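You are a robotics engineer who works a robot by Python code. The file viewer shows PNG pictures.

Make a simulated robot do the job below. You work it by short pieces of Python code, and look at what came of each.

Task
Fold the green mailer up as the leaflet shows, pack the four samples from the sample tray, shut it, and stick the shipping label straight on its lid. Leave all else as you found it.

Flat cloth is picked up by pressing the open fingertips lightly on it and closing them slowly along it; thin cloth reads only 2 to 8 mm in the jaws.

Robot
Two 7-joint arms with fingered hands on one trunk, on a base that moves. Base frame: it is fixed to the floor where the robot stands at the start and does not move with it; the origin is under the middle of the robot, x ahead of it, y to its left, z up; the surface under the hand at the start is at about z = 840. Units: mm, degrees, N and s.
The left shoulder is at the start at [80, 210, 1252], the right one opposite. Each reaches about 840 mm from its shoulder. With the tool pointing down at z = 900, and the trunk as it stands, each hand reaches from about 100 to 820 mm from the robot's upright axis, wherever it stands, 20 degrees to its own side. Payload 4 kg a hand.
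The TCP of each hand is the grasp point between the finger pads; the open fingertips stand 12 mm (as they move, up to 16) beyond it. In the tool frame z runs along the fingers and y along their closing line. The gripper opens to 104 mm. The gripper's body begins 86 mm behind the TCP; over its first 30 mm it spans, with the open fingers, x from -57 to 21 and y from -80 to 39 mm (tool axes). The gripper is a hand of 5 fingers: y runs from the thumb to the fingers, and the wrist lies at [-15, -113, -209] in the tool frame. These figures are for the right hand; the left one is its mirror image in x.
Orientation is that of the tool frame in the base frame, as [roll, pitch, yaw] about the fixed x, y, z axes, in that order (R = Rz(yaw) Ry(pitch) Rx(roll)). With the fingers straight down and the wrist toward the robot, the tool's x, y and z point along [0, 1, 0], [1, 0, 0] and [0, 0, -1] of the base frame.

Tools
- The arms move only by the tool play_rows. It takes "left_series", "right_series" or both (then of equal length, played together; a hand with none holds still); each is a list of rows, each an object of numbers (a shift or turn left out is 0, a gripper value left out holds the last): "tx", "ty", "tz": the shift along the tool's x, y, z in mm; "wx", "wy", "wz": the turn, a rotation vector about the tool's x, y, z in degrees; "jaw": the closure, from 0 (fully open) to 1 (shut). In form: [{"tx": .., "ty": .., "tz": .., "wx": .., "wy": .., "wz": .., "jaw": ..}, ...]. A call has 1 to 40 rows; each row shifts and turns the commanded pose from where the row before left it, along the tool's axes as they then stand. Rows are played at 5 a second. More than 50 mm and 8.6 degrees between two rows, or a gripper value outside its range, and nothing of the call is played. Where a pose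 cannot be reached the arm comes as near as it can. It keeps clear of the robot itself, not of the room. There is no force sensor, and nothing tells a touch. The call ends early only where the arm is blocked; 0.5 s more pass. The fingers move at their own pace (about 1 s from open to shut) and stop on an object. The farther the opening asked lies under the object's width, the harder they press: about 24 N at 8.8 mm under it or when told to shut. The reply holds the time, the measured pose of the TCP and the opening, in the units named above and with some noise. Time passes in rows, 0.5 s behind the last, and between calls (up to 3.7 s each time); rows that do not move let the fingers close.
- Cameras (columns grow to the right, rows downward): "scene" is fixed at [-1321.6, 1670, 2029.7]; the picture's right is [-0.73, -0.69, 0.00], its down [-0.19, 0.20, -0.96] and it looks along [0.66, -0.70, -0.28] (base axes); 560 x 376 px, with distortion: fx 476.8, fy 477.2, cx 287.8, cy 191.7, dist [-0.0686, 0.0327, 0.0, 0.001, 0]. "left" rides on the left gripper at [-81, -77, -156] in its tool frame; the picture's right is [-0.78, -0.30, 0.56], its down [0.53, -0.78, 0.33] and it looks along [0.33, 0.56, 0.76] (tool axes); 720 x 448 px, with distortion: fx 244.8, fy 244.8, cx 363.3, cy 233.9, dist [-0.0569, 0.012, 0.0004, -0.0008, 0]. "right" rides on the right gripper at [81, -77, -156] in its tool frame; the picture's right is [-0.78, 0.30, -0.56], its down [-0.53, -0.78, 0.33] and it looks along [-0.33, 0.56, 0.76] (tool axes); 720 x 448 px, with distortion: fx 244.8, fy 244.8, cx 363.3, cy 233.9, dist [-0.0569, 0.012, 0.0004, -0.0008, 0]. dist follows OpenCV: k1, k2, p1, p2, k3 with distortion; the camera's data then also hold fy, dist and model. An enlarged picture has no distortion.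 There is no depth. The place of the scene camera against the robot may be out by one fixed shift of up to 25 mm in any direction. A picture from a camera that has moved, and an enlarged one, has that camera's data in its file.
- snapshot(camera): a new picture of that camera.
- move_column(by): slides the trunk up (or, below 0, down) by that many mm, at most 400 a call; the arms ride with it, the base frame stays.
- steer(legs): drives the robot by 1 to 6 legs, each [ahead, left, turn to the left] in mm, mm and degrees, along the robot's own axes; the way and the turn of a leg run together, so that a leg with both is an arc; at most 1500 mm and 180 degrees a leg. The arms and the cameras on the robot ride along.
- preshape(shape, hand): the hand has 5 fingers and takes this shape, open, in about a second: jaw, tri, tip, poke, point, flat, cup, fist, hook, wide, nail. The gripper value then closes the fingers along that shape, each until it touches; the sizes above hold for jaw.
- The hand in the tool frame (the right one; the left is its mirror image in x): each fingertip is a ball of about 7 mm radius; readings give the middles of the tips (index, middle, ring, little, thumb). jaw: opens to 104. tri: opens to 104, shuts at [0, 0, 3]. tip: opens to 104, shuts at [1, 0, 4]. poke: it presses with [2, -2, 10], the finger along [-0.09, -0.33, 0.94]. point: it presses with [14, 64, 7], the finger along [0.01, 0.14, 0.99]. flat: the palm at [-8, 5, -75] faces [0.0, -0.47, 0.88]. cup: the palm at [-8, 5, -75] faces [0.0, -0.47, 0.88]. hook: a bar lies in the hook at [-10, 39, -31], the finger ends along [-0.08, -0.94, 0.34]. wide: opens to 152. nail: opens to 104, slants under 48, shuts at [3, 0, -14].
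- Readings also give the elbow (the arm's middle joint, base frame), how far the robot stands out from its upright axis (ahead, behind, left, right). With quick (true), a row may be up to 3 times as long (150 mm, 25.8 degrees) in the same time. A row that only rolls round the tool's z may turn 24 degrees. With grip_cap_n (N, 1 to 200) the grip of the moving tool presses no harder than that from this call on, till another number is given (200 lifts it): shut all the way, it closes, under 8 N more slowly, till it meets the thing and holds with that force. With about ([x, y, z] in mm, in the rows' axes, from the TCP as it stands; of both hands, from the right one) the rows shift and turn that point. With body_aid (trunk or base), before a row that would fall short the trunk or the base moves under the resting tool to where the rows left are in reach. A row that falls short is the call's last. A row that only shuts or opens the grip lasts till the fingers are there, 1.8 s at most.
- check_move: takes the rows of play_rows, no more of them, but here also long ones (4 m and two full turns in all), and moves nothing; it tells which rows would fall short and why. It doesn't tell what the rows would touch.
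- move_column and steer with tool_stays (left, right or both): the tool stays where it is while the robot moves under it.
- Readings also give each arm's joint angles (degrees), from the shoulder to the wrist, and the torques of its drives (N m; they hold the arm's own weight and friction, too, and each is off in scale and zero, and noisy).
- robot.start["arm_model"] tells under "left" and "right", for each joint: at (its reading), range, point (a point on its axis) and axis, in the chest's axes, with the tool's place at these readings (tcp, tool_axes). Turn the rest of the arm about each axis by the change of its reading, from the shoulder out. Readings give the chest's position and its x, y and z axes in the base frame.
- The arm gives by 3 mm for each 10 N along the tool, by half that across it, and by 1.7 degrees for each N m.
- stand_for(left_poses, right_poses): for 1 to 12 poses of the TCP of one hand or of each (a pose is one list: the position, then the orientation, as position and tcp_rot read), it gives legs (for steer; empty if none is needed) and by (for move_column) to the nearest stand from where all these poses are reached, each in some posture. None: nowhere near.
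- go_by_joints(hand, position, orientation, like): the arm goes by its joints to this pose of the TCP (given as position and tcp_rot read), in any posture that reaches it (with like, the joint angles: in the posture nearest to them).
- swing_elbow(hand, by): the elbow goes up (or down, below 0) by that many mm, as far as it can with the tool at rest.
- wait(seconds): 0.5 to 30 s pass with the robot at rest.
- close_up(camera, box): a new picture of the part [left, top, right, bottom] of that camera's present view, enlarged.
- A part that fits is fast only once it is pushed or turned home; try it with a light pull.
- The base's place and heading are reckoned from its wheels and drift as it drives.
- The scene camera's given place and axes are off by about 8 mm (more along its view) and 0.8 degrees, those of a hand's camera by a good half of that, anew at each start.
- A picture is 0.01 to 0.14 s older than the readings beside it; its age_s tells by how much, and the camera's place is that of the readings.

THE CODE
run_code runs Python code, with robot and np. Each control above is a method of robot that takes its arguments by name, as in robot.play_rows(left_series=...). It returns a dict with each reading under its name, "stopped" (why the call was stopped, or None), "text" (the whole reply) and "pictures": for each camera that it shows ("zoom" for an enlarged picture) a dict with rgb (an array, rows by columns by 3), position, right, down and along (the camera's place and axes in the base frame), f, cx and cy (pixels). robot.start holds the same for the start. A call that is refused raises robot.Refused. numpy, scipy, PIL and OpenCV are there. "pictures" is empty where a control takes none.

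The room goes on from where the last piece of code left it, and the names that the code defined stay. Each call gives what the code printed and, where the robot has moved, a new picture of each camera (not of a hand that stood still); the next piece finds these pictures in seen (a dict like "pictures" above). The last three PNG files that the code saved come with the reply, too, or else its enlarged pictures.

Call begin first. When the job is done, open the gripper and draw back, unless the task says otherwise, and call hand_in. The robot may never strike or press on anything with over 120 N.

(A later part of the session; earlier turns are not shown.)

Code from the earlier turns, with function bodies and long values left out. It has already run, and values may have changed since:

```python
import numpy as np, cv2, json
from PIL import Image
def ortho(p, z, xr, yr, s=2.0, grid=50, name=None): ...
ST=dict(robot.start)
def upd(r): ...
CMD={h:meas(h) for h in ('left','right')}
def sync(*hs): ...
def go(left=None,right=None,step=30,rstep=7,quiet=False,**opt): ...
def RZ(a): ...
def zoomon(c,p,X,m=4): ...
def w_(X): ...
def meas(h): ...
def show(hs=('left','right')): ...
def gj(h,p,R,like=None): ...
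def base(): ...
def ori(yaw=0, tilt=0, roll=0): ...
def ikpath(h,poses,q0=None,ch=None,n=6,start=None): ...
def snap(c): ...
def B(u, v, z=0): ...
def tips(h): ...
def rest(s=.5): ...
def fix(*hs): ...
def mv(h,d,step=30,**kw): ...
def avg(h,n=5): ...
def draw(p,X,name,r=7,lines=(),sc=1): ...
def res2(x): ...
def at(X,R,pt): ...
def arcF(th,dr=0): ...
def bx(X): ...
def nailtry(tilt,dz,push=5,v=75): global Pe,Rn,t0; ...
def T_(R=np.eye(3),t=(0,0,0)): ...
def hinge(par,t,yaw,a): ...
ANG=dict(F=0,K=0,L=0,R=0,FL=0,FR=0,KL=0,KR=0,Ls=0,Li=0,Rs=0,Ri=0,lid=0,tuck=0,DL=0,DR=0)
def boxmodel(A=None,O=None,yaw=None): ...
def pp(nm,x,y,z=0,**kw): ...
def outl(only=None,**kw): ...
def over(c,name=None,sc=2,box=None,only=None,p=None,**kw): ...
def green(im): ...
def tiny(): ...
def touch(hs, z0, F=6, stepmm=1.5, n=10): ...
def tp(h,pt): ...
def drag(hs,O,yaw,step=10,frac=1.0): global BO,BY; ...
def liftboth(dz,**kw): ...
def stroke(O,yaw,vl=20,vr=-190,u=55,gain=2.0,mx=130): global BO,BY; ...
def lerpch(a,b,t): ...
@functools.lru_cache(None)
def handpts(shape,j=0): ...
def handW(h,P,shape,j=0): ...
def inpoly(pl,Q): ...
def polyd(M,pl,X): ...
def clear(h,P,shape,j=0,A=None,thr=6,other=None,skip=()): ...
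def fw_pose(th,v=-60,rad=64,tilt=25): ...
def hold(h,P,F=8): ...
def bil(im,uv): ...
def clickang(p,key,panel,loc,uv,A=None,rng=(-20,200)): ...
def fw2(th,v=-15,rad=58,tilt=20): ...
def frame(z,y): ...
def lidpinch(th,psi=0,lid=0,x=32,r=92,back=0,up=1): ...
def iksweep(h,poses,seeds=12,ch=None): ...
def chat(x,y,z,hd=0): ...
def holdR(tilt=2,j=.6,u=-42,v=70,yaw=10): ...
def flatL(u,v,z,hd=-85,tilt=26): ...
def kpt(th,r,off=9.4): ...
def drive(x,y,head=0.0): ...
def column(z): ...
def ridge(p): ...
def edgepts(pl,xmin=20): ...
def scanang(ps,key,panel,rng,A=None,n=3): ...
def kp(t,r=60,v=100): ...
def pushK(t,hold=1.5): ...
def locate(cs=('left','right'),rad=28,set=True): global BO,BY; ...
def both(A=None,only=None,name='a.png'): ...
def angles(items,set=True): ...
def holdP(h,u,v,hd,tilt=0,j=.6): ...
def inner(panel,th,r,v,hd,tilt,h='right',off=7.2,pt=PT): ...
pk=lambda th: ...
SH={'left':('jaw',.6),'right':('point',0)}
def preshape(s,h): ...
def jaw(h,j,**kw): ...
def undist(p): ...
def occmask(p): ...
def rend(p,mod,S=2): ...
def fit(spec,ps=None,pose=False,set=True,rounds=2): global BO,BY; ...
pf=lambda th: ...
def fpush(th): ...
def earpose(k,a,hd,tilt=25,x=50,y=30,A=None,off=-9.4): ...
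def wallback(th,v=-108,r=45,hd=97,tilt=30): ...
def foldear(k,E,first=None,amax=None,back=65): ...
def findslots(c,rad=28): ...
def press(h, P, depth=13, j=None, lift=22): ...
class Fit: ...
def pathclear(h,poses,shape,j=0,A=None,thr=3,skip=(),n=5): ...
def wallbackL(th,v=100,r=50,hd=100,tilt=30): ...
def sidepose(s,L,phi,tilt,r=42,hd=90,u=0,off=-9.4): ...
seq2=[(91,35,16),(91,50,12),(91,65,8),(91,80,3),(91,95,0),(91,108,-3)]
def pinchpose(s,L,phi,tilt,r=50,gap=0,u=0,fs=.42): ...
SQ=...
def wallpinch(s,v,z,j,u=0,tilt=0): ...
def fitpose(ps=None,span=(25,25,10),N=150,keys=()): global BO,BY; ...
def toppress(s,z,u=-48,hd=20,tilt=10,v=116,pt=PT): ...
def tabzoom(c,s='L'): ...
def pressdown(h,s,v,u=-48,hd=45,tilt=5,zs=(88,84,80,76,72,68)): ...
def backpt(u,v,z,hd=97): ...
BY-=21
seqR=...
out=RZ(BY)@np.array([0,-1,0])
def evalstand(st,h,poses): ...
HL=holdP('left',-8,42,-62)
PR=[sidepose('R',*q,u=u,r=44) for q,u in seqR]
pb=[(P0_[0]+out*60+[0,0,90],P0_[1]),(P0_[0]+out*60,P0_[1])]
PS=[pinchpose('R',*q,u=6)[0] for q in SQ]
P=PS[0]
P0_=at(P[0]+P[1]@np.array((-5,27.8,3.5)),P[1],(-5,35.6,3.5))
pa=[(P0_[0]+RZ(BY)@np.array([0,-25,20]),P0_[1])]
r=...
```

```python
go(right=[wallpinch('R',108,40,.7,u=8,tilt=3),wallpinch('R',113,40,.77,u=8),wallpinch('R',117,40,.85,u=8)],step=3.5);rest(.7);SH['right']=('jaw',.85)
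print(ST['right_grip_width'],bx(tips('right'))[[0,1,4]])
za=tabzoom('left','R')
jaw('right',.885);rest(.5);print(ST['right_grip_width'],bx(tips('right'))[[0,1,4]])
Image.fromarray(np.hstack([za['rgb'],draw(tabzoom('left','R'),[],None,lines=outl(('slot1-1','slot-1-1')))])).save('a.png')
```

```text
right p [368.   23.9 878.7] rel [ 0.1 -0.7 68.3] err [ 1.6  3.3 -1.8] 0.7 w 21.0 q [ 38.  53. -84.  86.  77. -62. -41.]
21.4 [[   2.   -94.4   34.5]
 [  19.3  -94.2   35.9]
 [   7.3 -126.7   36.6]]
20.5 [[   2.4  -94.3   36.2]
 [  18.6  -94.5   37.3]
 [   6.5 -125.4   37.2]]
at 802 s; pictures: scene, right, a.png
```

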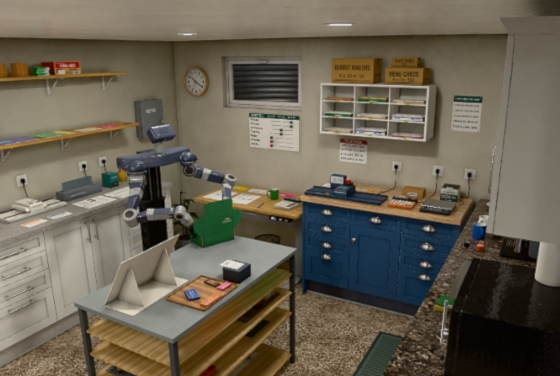

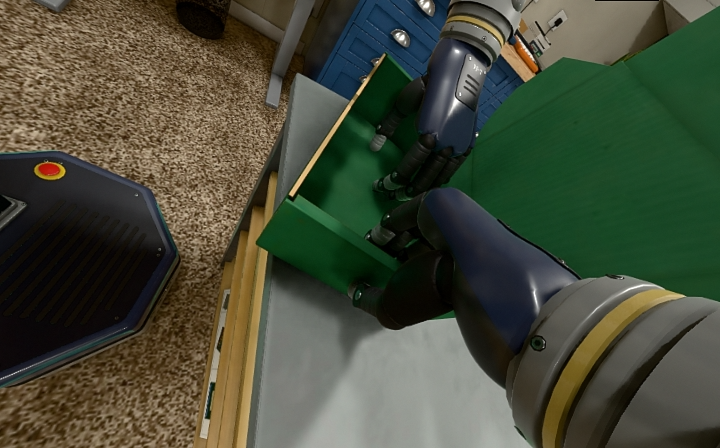

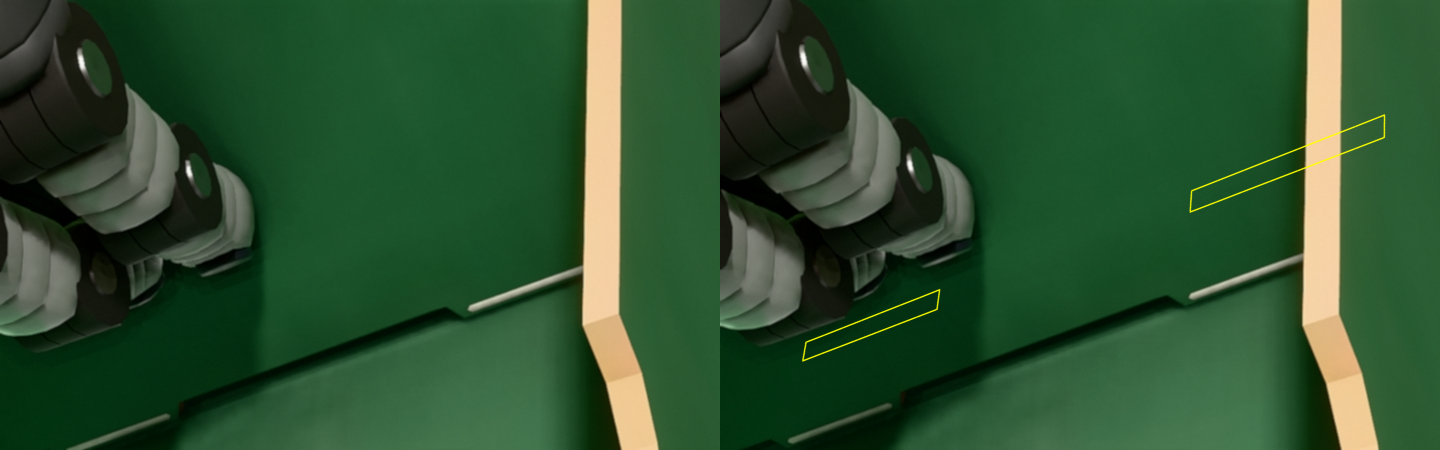

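```python
jaw('right',1);rest(.5);print(ST['right_grip_width'],bx(tips('right'))[[0,1,4]].ravel())
for i in range(5):
    if ST['right_grip_width']<12.5: break
    mv('right',[0,0,2.5],step=2,quiet=True);rest(.5);print(round(meas('right')[0][2]-CMD['right'][0][2],1),ST['right_grip_width'],bx(tips('right'))[[0,1,4]].ravel())
za=tabzoom('left','R');Image.fromarray(draw(za,[],None,lines=outl(('slot1-1','slot-1-1')))).save('a.png')
```

```text
19.9 [   2.3  -96.3   36.    20.3  -95.1   36.6    6.5 -123.9   37. ]
-3.7 12.7 [   2.5 -105.    35.5   18.3 -104.5   36.6    7.3 -125.5   36.4]
-4.5 8.7 [   2.9 -105.8   36.6   20.  -105.    38.4   10.2 -125.5   38.8]
at 806 s; pictures: scene, right, a.png
```

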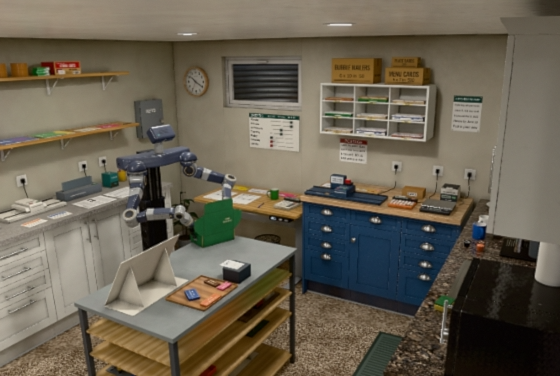

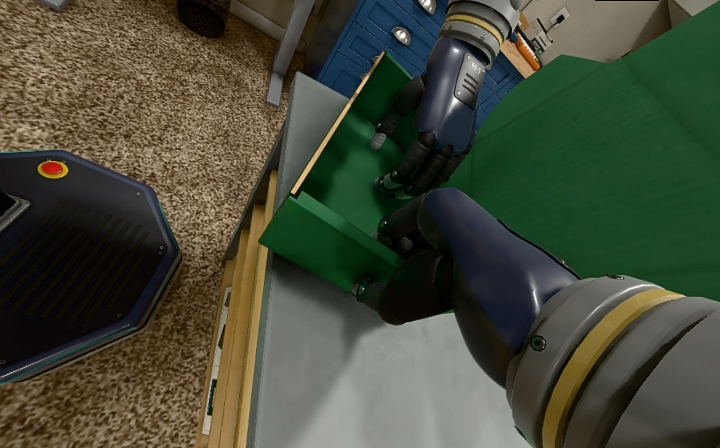

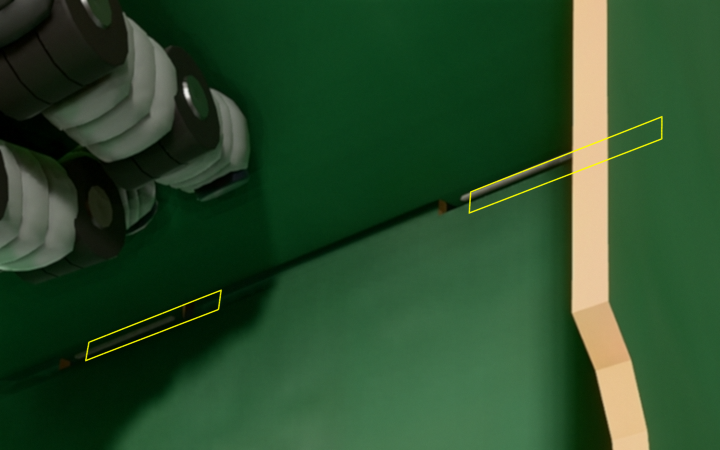

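```python
mv('right',[0,0,-4],step=2,quiet=True);SH['right']=('jaw',.9)
mv('left',[0,0,25],step=8,quiet=True)
go(left=[(CMD['left'][0]+[0,0,95],CMD['left'][1]),([380,190,1010],ori(-65,10))],quiet=True);preshape('point','left')
O2,Y2=np.array([438.,128.]),-10
drag(('right',),O2,Y2,step=7);rest(.5)
ANG.update(R=90,Rs=75,Ri=105,FR=90,KR=90);fitpose(span=(15,15,8),keys=('K',));print(bx(tips('right')),ST['right_grip_width']);show();both()
```

```text
want [438. 128.] -10.0
fitpose [448.1 126.8] -13.4 {'K': 88.0} 2089
[[  -2.  -107.8   35.7]
 [  16.2 -107.8   37.9]
 [  32.3 -103.7   40.9]
 [  46.9 -101.2   53. ]
 [   5.7 -127.    37.1]] 6.7
left p [ 378.3  190.3 1010.7] rel [  0.2 -10.2 -65.5] err [-1.7  0.3  0.7] 0.6 w 96.3 q [ 69.  80. -96. 117.  84. -42.  -8.]
right p [426.9  11.4 880.4] rel [ 0.2  0.  79.9] err [ 1.3 -0.  -1.1] 0.2 w 6.7 q [ 25.  60. -76.  64.  90. -69. -63.]
at 816 s; pictures: scene, right, left, a.png
```

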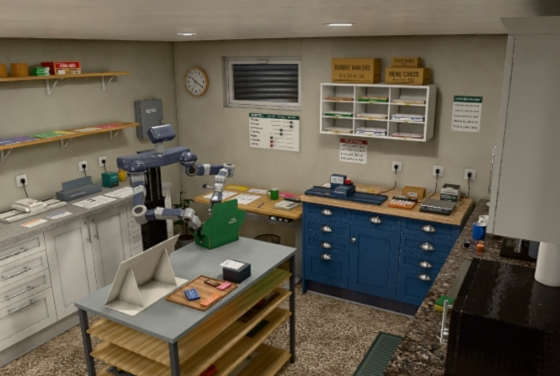

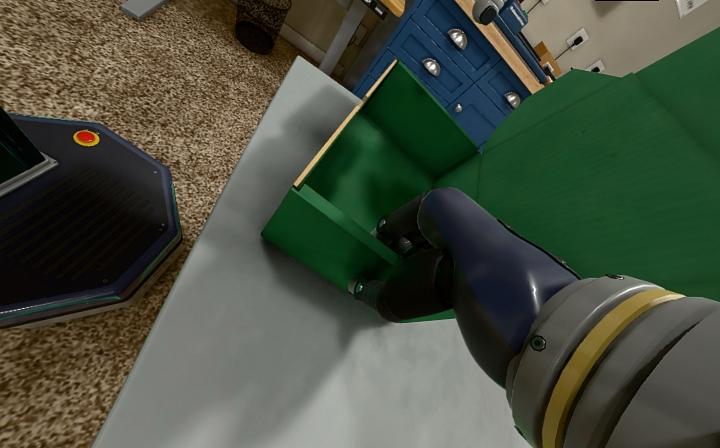

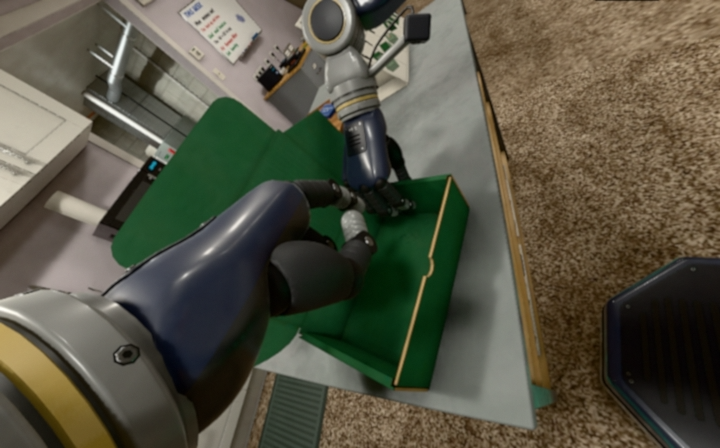

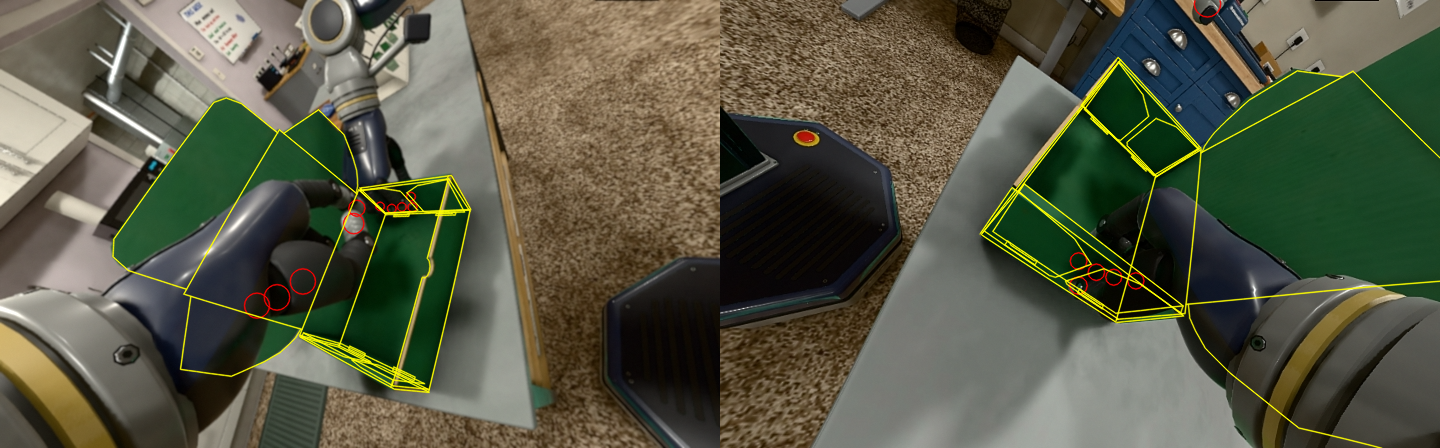

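```python
jaw('right',.88);b=bx(CMD['right'][0]);go(right=(B(b[0],-117,40),ori(BY+90,0)),step=3,rstep=3,quiet=True);rest(.5)
fitpose(span=(4,4,2),N=50);print(ST['right_grip_width'],bx(tips('right'))[[0,1,4]].ravel())
za=tabzoom('left','R')
P=toppress('R',104,u=-52,hd=42,tilt=-3,v=112.5);pa=[(P[0]+[-15,30,40],P[1]),P];print(ikpath('left',pa));b_ad=pathclear('left',pa,'point')
r=go(left=pa,step=20);fix('left')
pressdown('left','R',112.5,u=-52,hd=42,tilt=-3)
jaw('right',.8);rest(.5);jaw('right',.65);rest(.5)
mv('left',[0,0,35],step=5,quiet=True)
go(left=(B(-5,-10,150),ori(BY-62,5)),quiet=True);rest(1)
Image.fromarray(np.hstack([za['rgb'],tabzoom('left','R')['rgb']])).save('a.png')
```

```text
fitpose [447.8 125.3] -13.3 {} 2155
12.3 [  -2.4 -103.5   35.4   17.  -104.5   37.6    3.7 -127.9   37.4]
[(array([ 42.,  84., -96., 119.,  61., -60.,  40.]), 0.0), (array([  36.,   79., -101.,  111.,   54.,  -57.,   42.]), 0.0)]
path left clear
left p [344.6  86.1 948.9] rel [  0.1   2.8 -55.5] err [-1.6 -0.8 -0.9] 0.3 w 96.3 q [  36.   79. -101.  111.   53.  -57.   42.]
88 tip [ -51.3 -111.2   93.2] F [-0.8  0.6  0.2] 10.3 [  -2.8 -103.9   34.2]
84 tip [ -52.9 -111.8   90.4] F [-0.2  0.6  0. ] 10.4 [  -2.6 -103.9   34.2]
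80 tip [ -53.7 -111.8   86.9] F [ 1.1  1.  -4.1] 13.4 [  -3.4 -103.8   34.4]
76 tip [ -53.6 -113.2   85.9] F [  0.5  -0.  -11.6] 9.9 [  -2.8 -104.6   35.7]
72 tip [ -52.5 -114.8   87.1] F [  0.8   0.1 -15.4] 12.5 [  -3.1 -104.8   35.3]
68 tip [ -53.  -114.9   85.7] F [  0.9  -0.1 -21.4] 10.4 [  -3.3 -105.1   35.8]
at 835 s; pictures: scene, right, left, a.png
```

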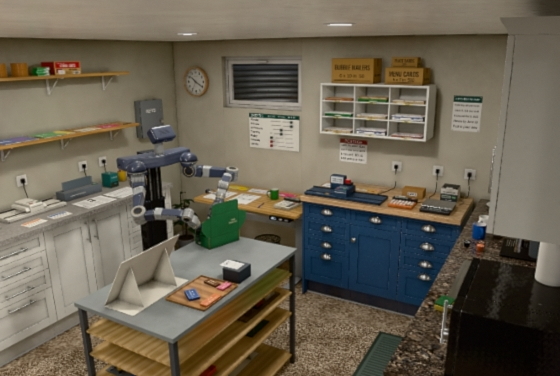

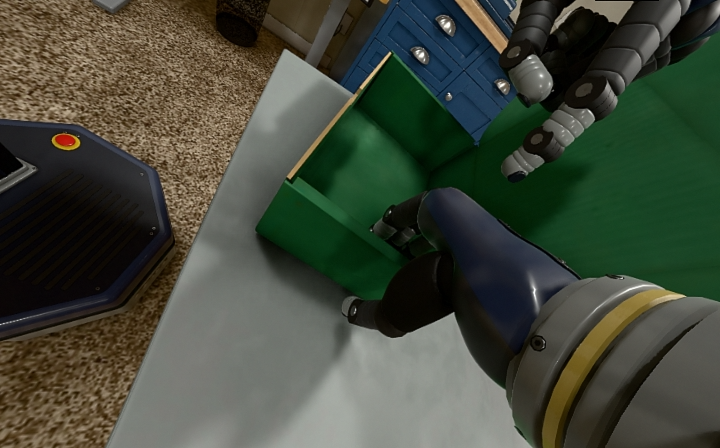

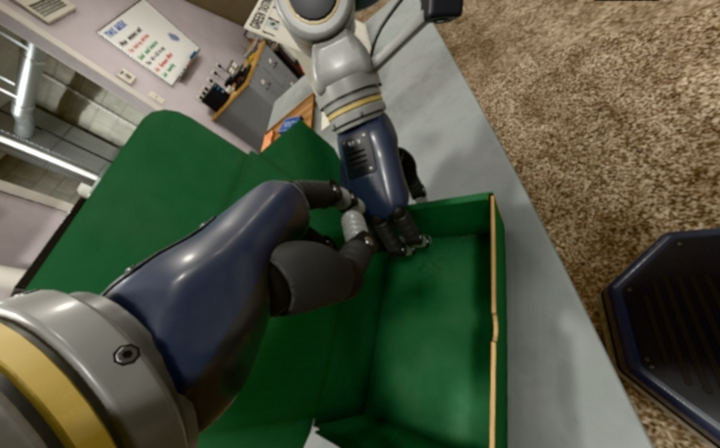

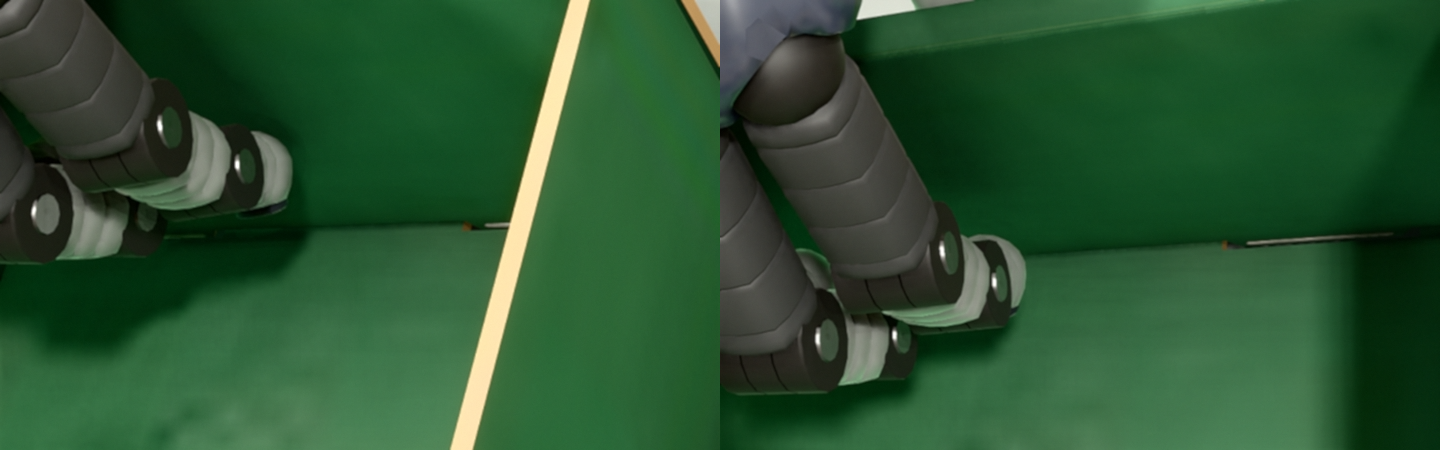

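```python
go(left=(B(-10,40,160),ori(BY-62,5)),quiet=True)
mv('right',[0,0,70],step=12,quiet=True);go(right=(B(-30,-200,190),ori(BY+60,5)),quiet=True)
go(left=(B(0,-15,135),ori(BY-68,8)),quiet=True);rest(3)
ANG.update(R=90,Rs=90,Ri=90)
fitpose(span=(4,4,2),N=50,keys=('K','F'))
pl=snap('left');zs=[zoomon('left',pl,[B(u+a,-b,z) for a in(-24,24) for b in(106,120) for z in(0,9)]) for u in(40.5,-40.5)]
zt=zoomon('left',pl,[B(a,-b,z) for a in(-85,-55) for b in(105,128) for z in(70,86)])
zu=zoomon('right',snap('right'),[B(a,-b,z) for a in(-85,-55) for b in(105,128) for z in(70,86)])
Image.fromarray(np.vstack([np.hstack([z['rgb'] for z in zs]),np.hstack([draw(z,[],None,lines=outl(('R','Rs','Ri','F'))) for z in(zt,zu)])])).save('a.png')
```

```text
fitpose [450.5 130.1] -15.6 {'K': 88.8, 'F': 88.2} 2153
at 844 s; pictures: scene, right, left, a.png
```

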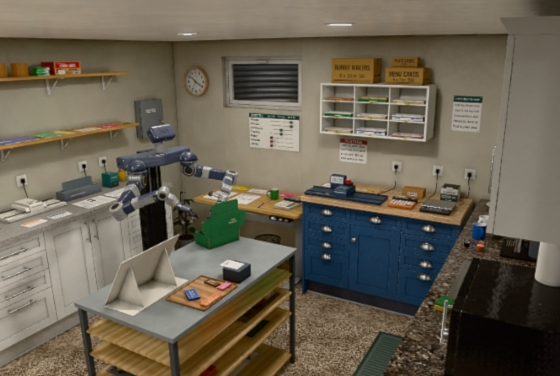

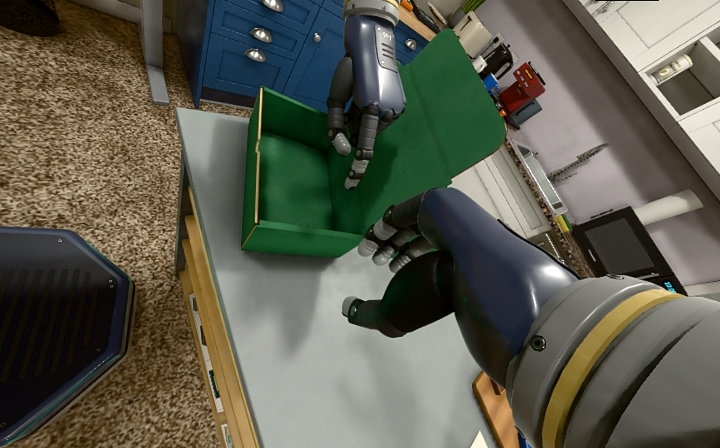

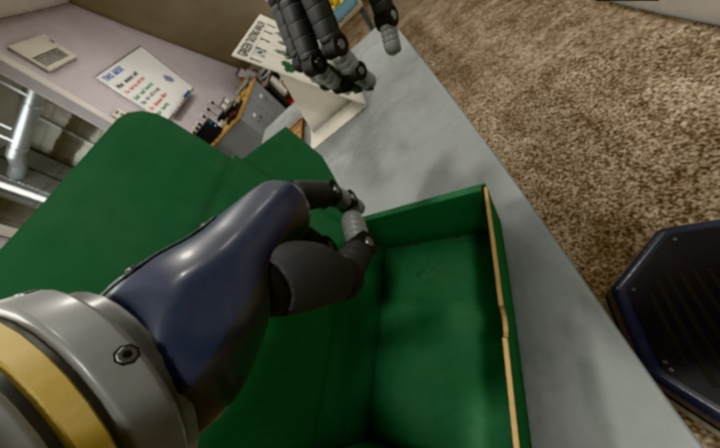

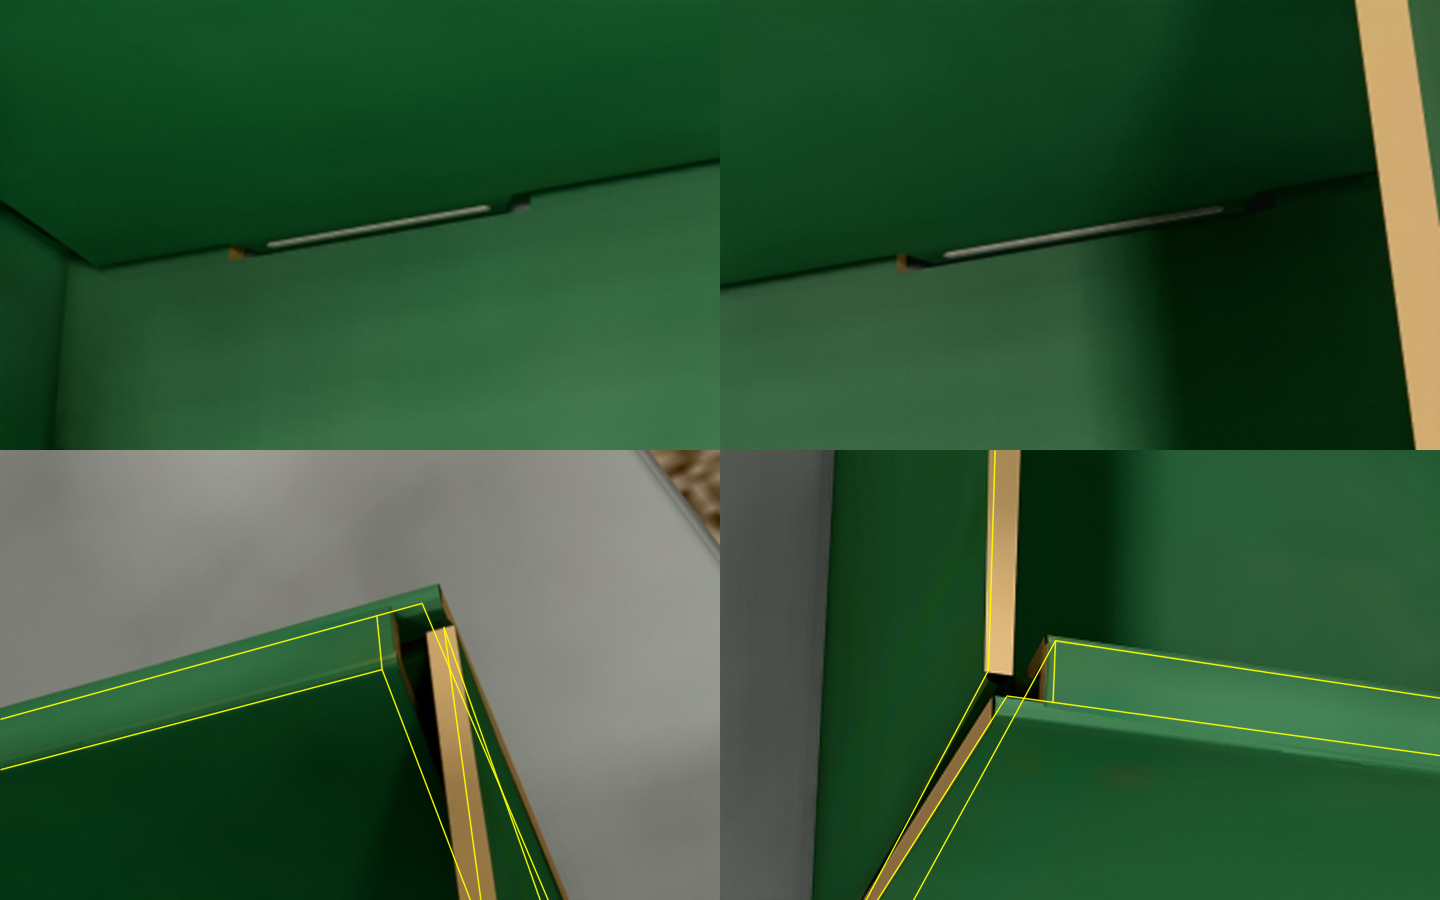

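```python
go(left=(B(-40,60,200),ori(BY-40,15)),right=(B(-60,-200,200),ori(BY+35,15)),quiet=True)
preshape('jaw','left');preshape('jaw','right')
column(1420)
(bx_,by_),h=base();Rb=RZ(h);o=np.array([bx_,by_,0])
def rel(p,R):
    (bx_,by_),h=base();return (np.array([bx_,by_,0])+RZ(h)@np.array(p,float),RZ(h)@R)
go(left=rel([440,190,1220],ori(-15,12)),right=rel([440,-190,1220],ori(15,12)))
for hh in('left','right'): r=upd(robot.swing_elbow(hand=hh,by=-120))
sync();print(ST['stands out'],ST['left_joint angles'],ST['right_joint angles'])
drive(-90,560,0)
pl=snap('left');pr=snap('right')
Image.fromarray(np.hstack([ortho(p,0,(-300,2000),(0,1600),s=.3,grid=250) for p in(pl,pr)])).save('a.png')
```

```text
left p [ 391.9  246.9 1220.8] rel [ -0.1 -12.1 -27.5] err [-0.7 -1.2  0.8] 0.2 w 96.5 q [ 75.  80. -91. 132.  47. -60.  49.]
right p [ 309.6 -123.  1219.7] rel [ -0.  -12.    2.8] err [-2.   0.1 -0.3] 0.1 w 97.7 q [ 73.  55. -78. 131.  43. -78.  29.]
[509.0, 270.0, 533.0, 343.0] [73.4, 57.1, -80.0, 131.7, 42.7, -76.1, 31.5] [41.4, 23.0, -34.8, 131.1, 26.8, -98.9, -1.3]
None (array([-95.3, 555.2]), -0.4000000000000057)
at 860 s; pictures: scene, right, left, a.png
```

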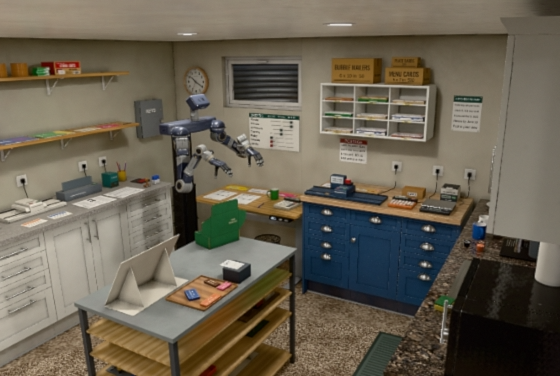

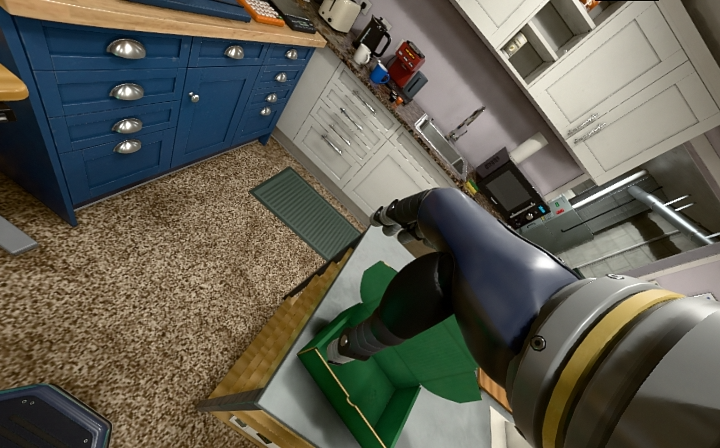

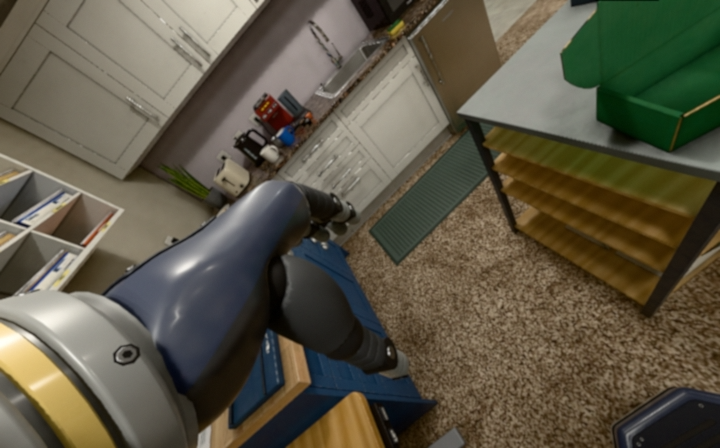

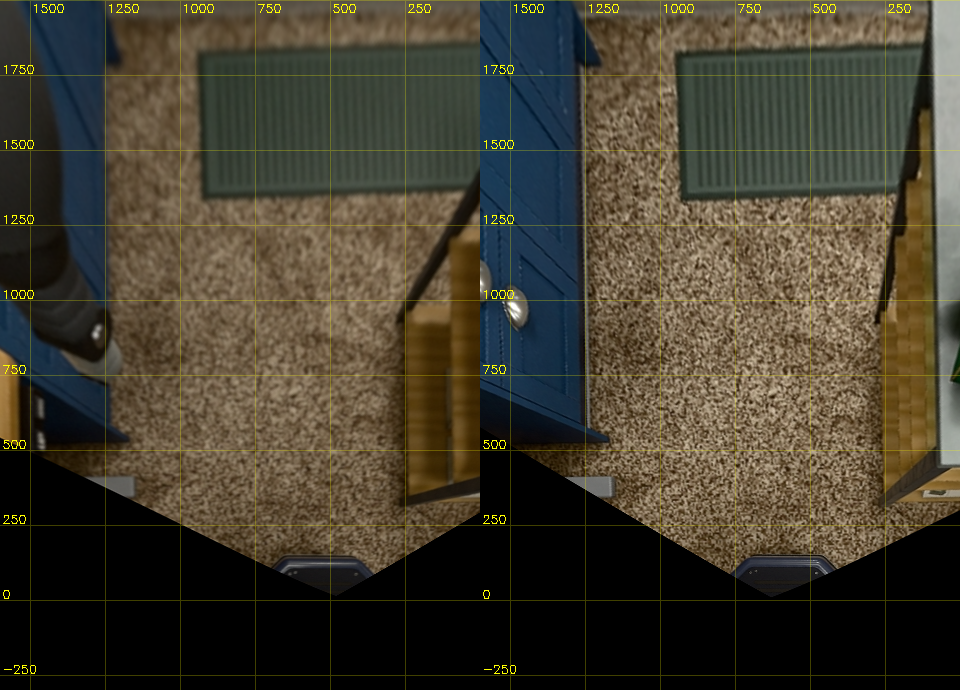

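```python
r=upd(robot.swing_elbow(hand='left',by=-150));sync();print(ST['stands out'],ST['left_joint angles'])
def legto(x,y):
    (bx_,by_),h=base();d=RZ(-h)@np.array([x-bx_,y-by_,0]);r=upd(robot.steer(legs=[[float(d[0]),float(d[1]),0]]));sync()
    if r['stopped']: print('STOP',r['stopped'],base());raise SystemExit
def turnto(hd):
    (bx_,by_),h=base();r=upd(robot.steer(legs=[[0,0,float((hd-h+180)%360-180)]]));sync()
    if r['stopped']: print('STOP',r['stopped'],base());raise SystemExit
legto(-60,700);legto(1100,710);turnto(-90);legto(1370,700);legto(1370,-440);turnto(-178);print(base())
```

```text
[509.0, 270.0, 351.0, 344.0] [44.2, 23.6, -39.0, 131.7, 26.9, -98.0, 0.7]
(array([1373.1, -442.2]), -178.2)
at 891 s; pictures: scene, right, left
```

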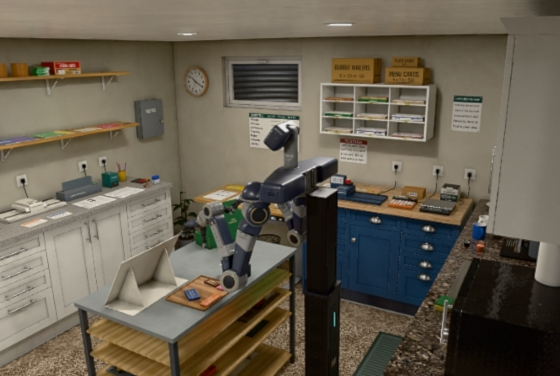

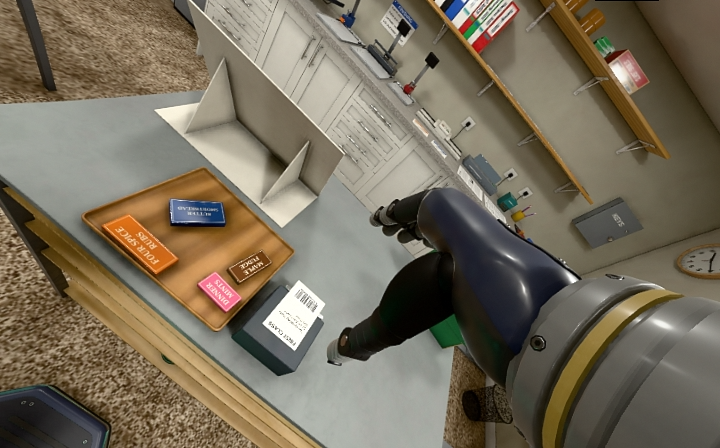

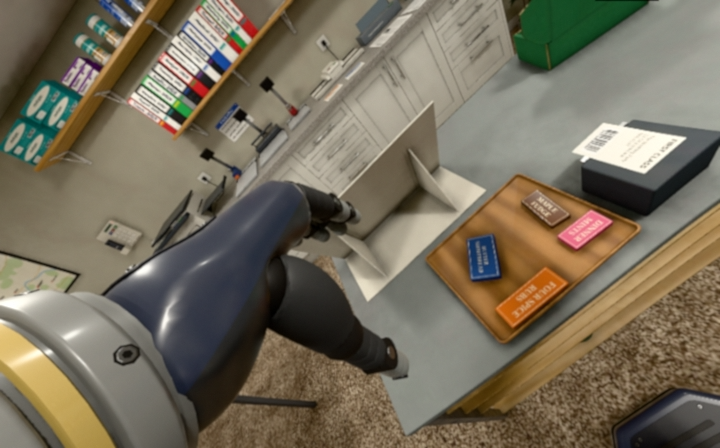

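```python
column(1290)
go(left=([900,-640,1050],ori(180-25,5)),right=([900,-290,1050],ori(180+25,5)));rest()
pl=snap('left');pr=snap('right')
TZ=[zoomon(c,p,[(a,b,850) for a in(690,965) for b in(-650,-320)]) for c,p in(('left',pl),('right',pr))]
Image.fromarray(np.hstack([ortho(z,858,(690,970),(-650,-320),s=2.2,grid=50) for z in TZ])).save('a.png')
```

```text
left p [ 900.1 -639.9 1048.8] rel [ -0.2  -5.  155.1] err [ 0.1  0.1 -1.2] 0.2 w 96.5 q [ 41.  30. -40. 116.  35. -95.  -8.]
right p [ 898.3 -288.8 1050. ] rel [   0.2   -5.  -155.1] err [-1.7  1.2  0. ] 0.2 w 97.7 q [ 39.  26. -36. 120.  30. -96.  -7.]
at 898 s; pictures: scene, right, left, a.png
```

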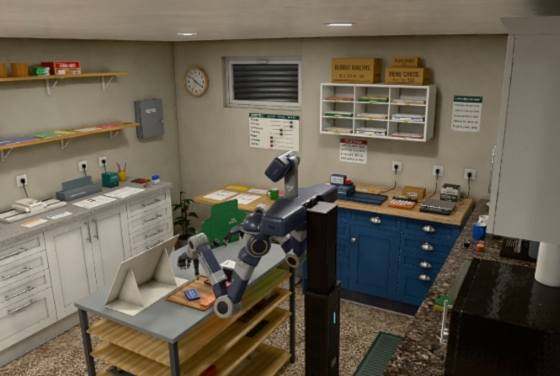

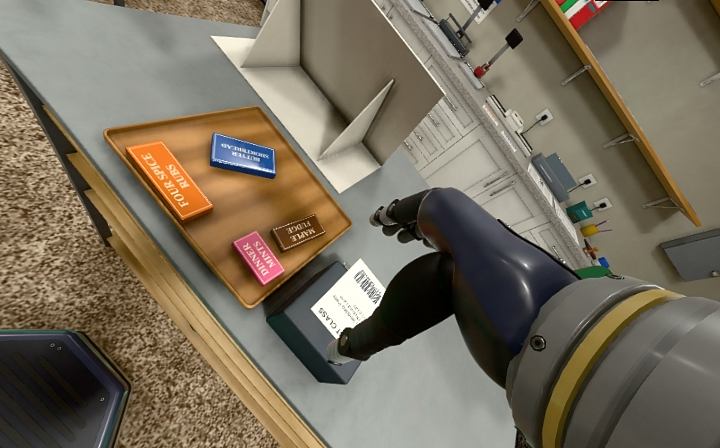

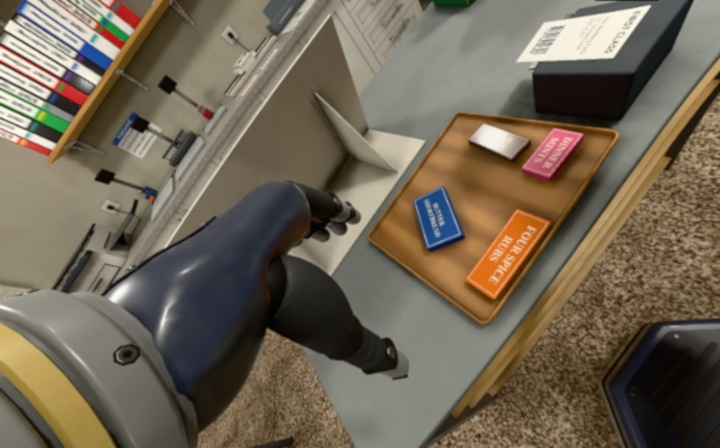

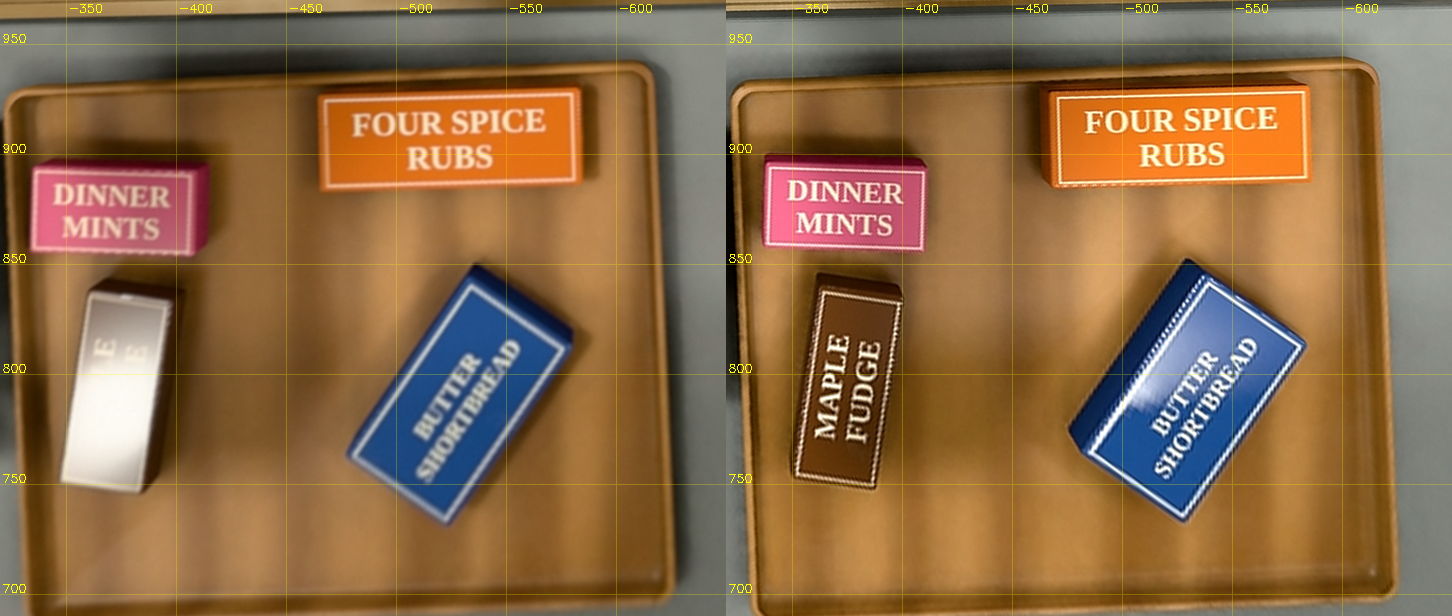

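```python
import inspect
show()
a=snap('left'); b=snap('right'); c=snap('scene')
from PIL import Image
Image.fromarray(a['rgb']).save('a.png');Image.fromarray(b['rgb']).save('b.png');Image.fromarray(c['rgb']).save('c.png')
```

```text
left p [ 899.9 -638.9 1047.6] rel [ -0.2  -5.  155.1] err [-0.1  1.1 -2.4] 0.2 w 96.5 q [ 40.  30. -40. 116.  34. -95.  -8.]
right p [ 898.6 -288.6 1050.2] rel [   0.2   -5.  -155.1] err [-1.4  1.4  0.2] 0.2 w 97.7 q [ 39.  26. -36. 120.  30. -96.  -7.]
at 900 s; pictures: a.png, b.png, c.png
```

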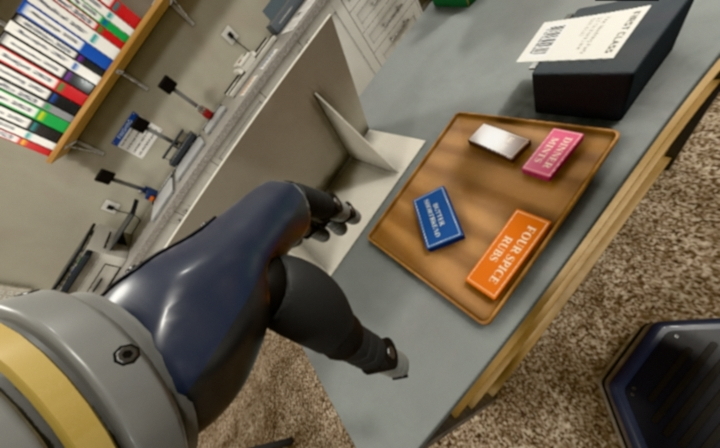

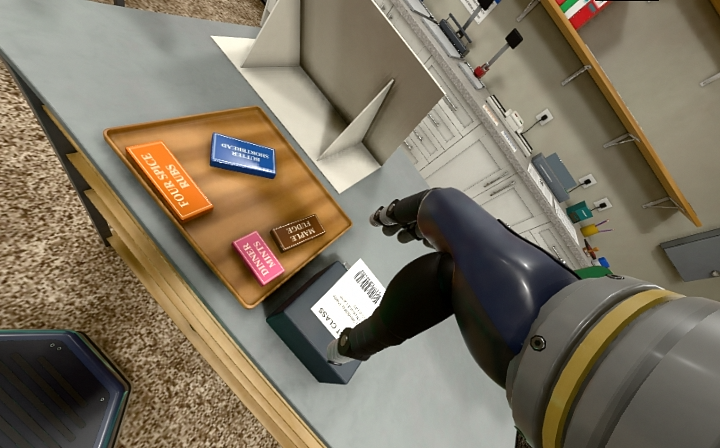

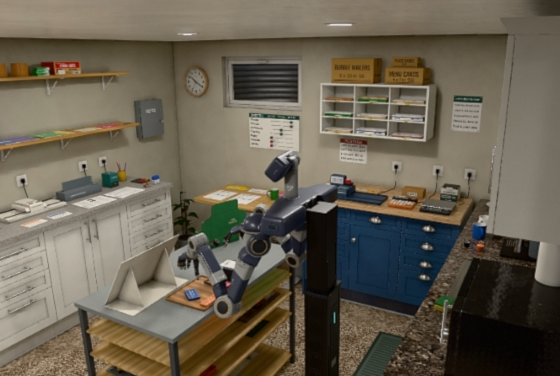

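```python
import cv2
print(type(TZ), [ (k, type(v)) for k,v in TZ[0].items()])
o=ortho(TZ[0],860,(680,960),(-640,-300),s=2.0,grid=0)
print(type(o), getattr(o,'shape',None), getattr(o,'size',None))
import dis
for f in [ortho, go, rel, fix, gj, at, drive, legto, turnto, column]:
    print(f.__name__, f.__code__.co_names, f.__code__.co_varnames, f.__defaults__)
```

```text
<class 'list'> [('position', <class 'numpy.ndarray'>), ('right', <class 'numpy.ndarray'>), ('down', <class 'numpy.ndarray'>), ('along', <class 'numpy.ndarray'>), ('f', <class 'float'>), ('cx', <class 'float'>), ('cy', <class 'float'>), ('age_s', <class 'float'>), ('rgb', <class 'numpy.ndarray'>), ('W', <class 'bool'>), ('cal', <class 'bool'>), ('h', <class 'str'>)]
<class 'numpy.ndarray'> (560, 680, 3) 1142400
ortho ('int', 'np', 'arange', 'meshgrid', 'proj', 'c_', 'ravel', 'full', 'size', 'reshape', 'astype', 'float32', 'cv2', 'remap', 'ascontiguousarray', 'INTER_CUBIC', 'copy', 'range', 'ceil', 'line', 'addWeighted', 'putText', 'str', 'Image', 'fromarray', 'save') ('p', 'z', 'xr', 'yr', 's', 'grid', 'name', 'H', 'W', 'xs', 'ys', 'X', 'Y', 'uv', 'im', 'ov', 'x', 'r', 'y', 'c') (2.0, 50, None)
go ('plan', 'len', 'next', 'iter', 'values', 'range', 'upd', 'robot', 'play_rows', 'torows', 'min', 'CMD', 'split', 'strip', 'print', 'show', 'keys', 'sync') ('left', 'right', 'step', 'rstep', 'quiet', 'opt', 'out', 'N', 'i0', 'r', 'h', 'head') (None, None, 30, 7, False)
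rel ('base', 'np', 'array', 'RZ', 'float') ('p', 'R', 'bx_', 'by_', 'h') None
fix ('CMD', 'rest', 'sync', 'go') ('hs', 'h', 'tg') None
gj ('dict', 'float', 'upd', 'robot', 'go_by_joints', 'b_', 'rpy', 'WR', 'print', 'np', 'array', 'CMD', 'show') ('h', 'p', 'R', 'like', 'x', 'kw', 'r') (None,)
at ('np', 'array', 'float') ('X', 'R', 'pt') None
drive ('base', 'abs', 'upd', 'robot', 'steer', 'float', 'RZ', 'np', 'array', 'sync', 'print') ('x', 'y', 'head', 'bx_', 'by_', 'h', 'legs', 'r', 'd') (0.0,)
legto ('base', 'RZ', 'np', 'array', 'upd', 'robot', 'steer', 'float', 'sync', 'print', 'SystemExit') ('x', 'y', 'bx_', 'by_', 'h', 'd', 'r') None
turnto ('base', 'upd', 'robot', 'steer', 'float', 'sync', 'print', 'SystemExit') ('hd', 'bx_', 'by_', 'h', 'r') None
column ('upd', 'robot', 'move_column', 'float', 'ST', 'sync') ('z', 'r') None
at 900 s; pictures: none, as the robot has not moved
```

```python
regs={'orange':((878,938),(-595,-458)),'pink':((848,902),(-415,-330)),'fudge':((742,846),(-402,-346)),'blue':((735,845),(-585,-478))}
def g(im): 
    im=cv2.cvtColor(im,cv2.COLOR_RGB2GRAY).astype(np.float32)
    return cv2.GaussianBlur(im,(0,0),1.5)-cv2.GaussianBlur(im,(0,0),8)
HT={}
for k,(xr,yr) in regs.items():
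    sc=[]
    zs=np.arange(845,885,1.0)
    for z in zs:
        a=g(ortho(TZ[0],z,xr,yr,s=2.0,grid=0)); b=g(ortho(TZ[1],z,xr,yr,s=2.0,grid=0))
        sc.append((a*b).sum()/np.sqrt((a*a).sum()*(b*b).sum()))
    i=int(np.argmax(sc)); HT[k]=zs[i]
    print(k,zs[i],np.round(sc[max(0,i-3):i+4],2), np.round(np.min(sc),2))
ims=[ortho(TZ[i],862,(680,960),(-640,-300),s=2.5,grid=20) for i in (0,1)]
Image.fromarray(ims[0]).save('a.png');Image.fromarray(ims[1]).save('b.png')
Image.fromarray(TZ[1]['rgb']).save('c.png')
```

```text
orange 861.0 [0.4 0.4 0.5 0.6 0.6 0.4 0.3] 0.05
pink 862.0 [0.1 0.2 0.4 0.5 0.4 0.2 0.1] -0.04
fudge 861.0 [-0.1  0.   0.1  0.2  0.2  0.1 -0. ] -0.08
blue 863.0 [0.1 0.3 0.5 0.6 0.5 0.4 0.2] -0.24
at 900 s; pictures: a.png, b.png, c.png
```

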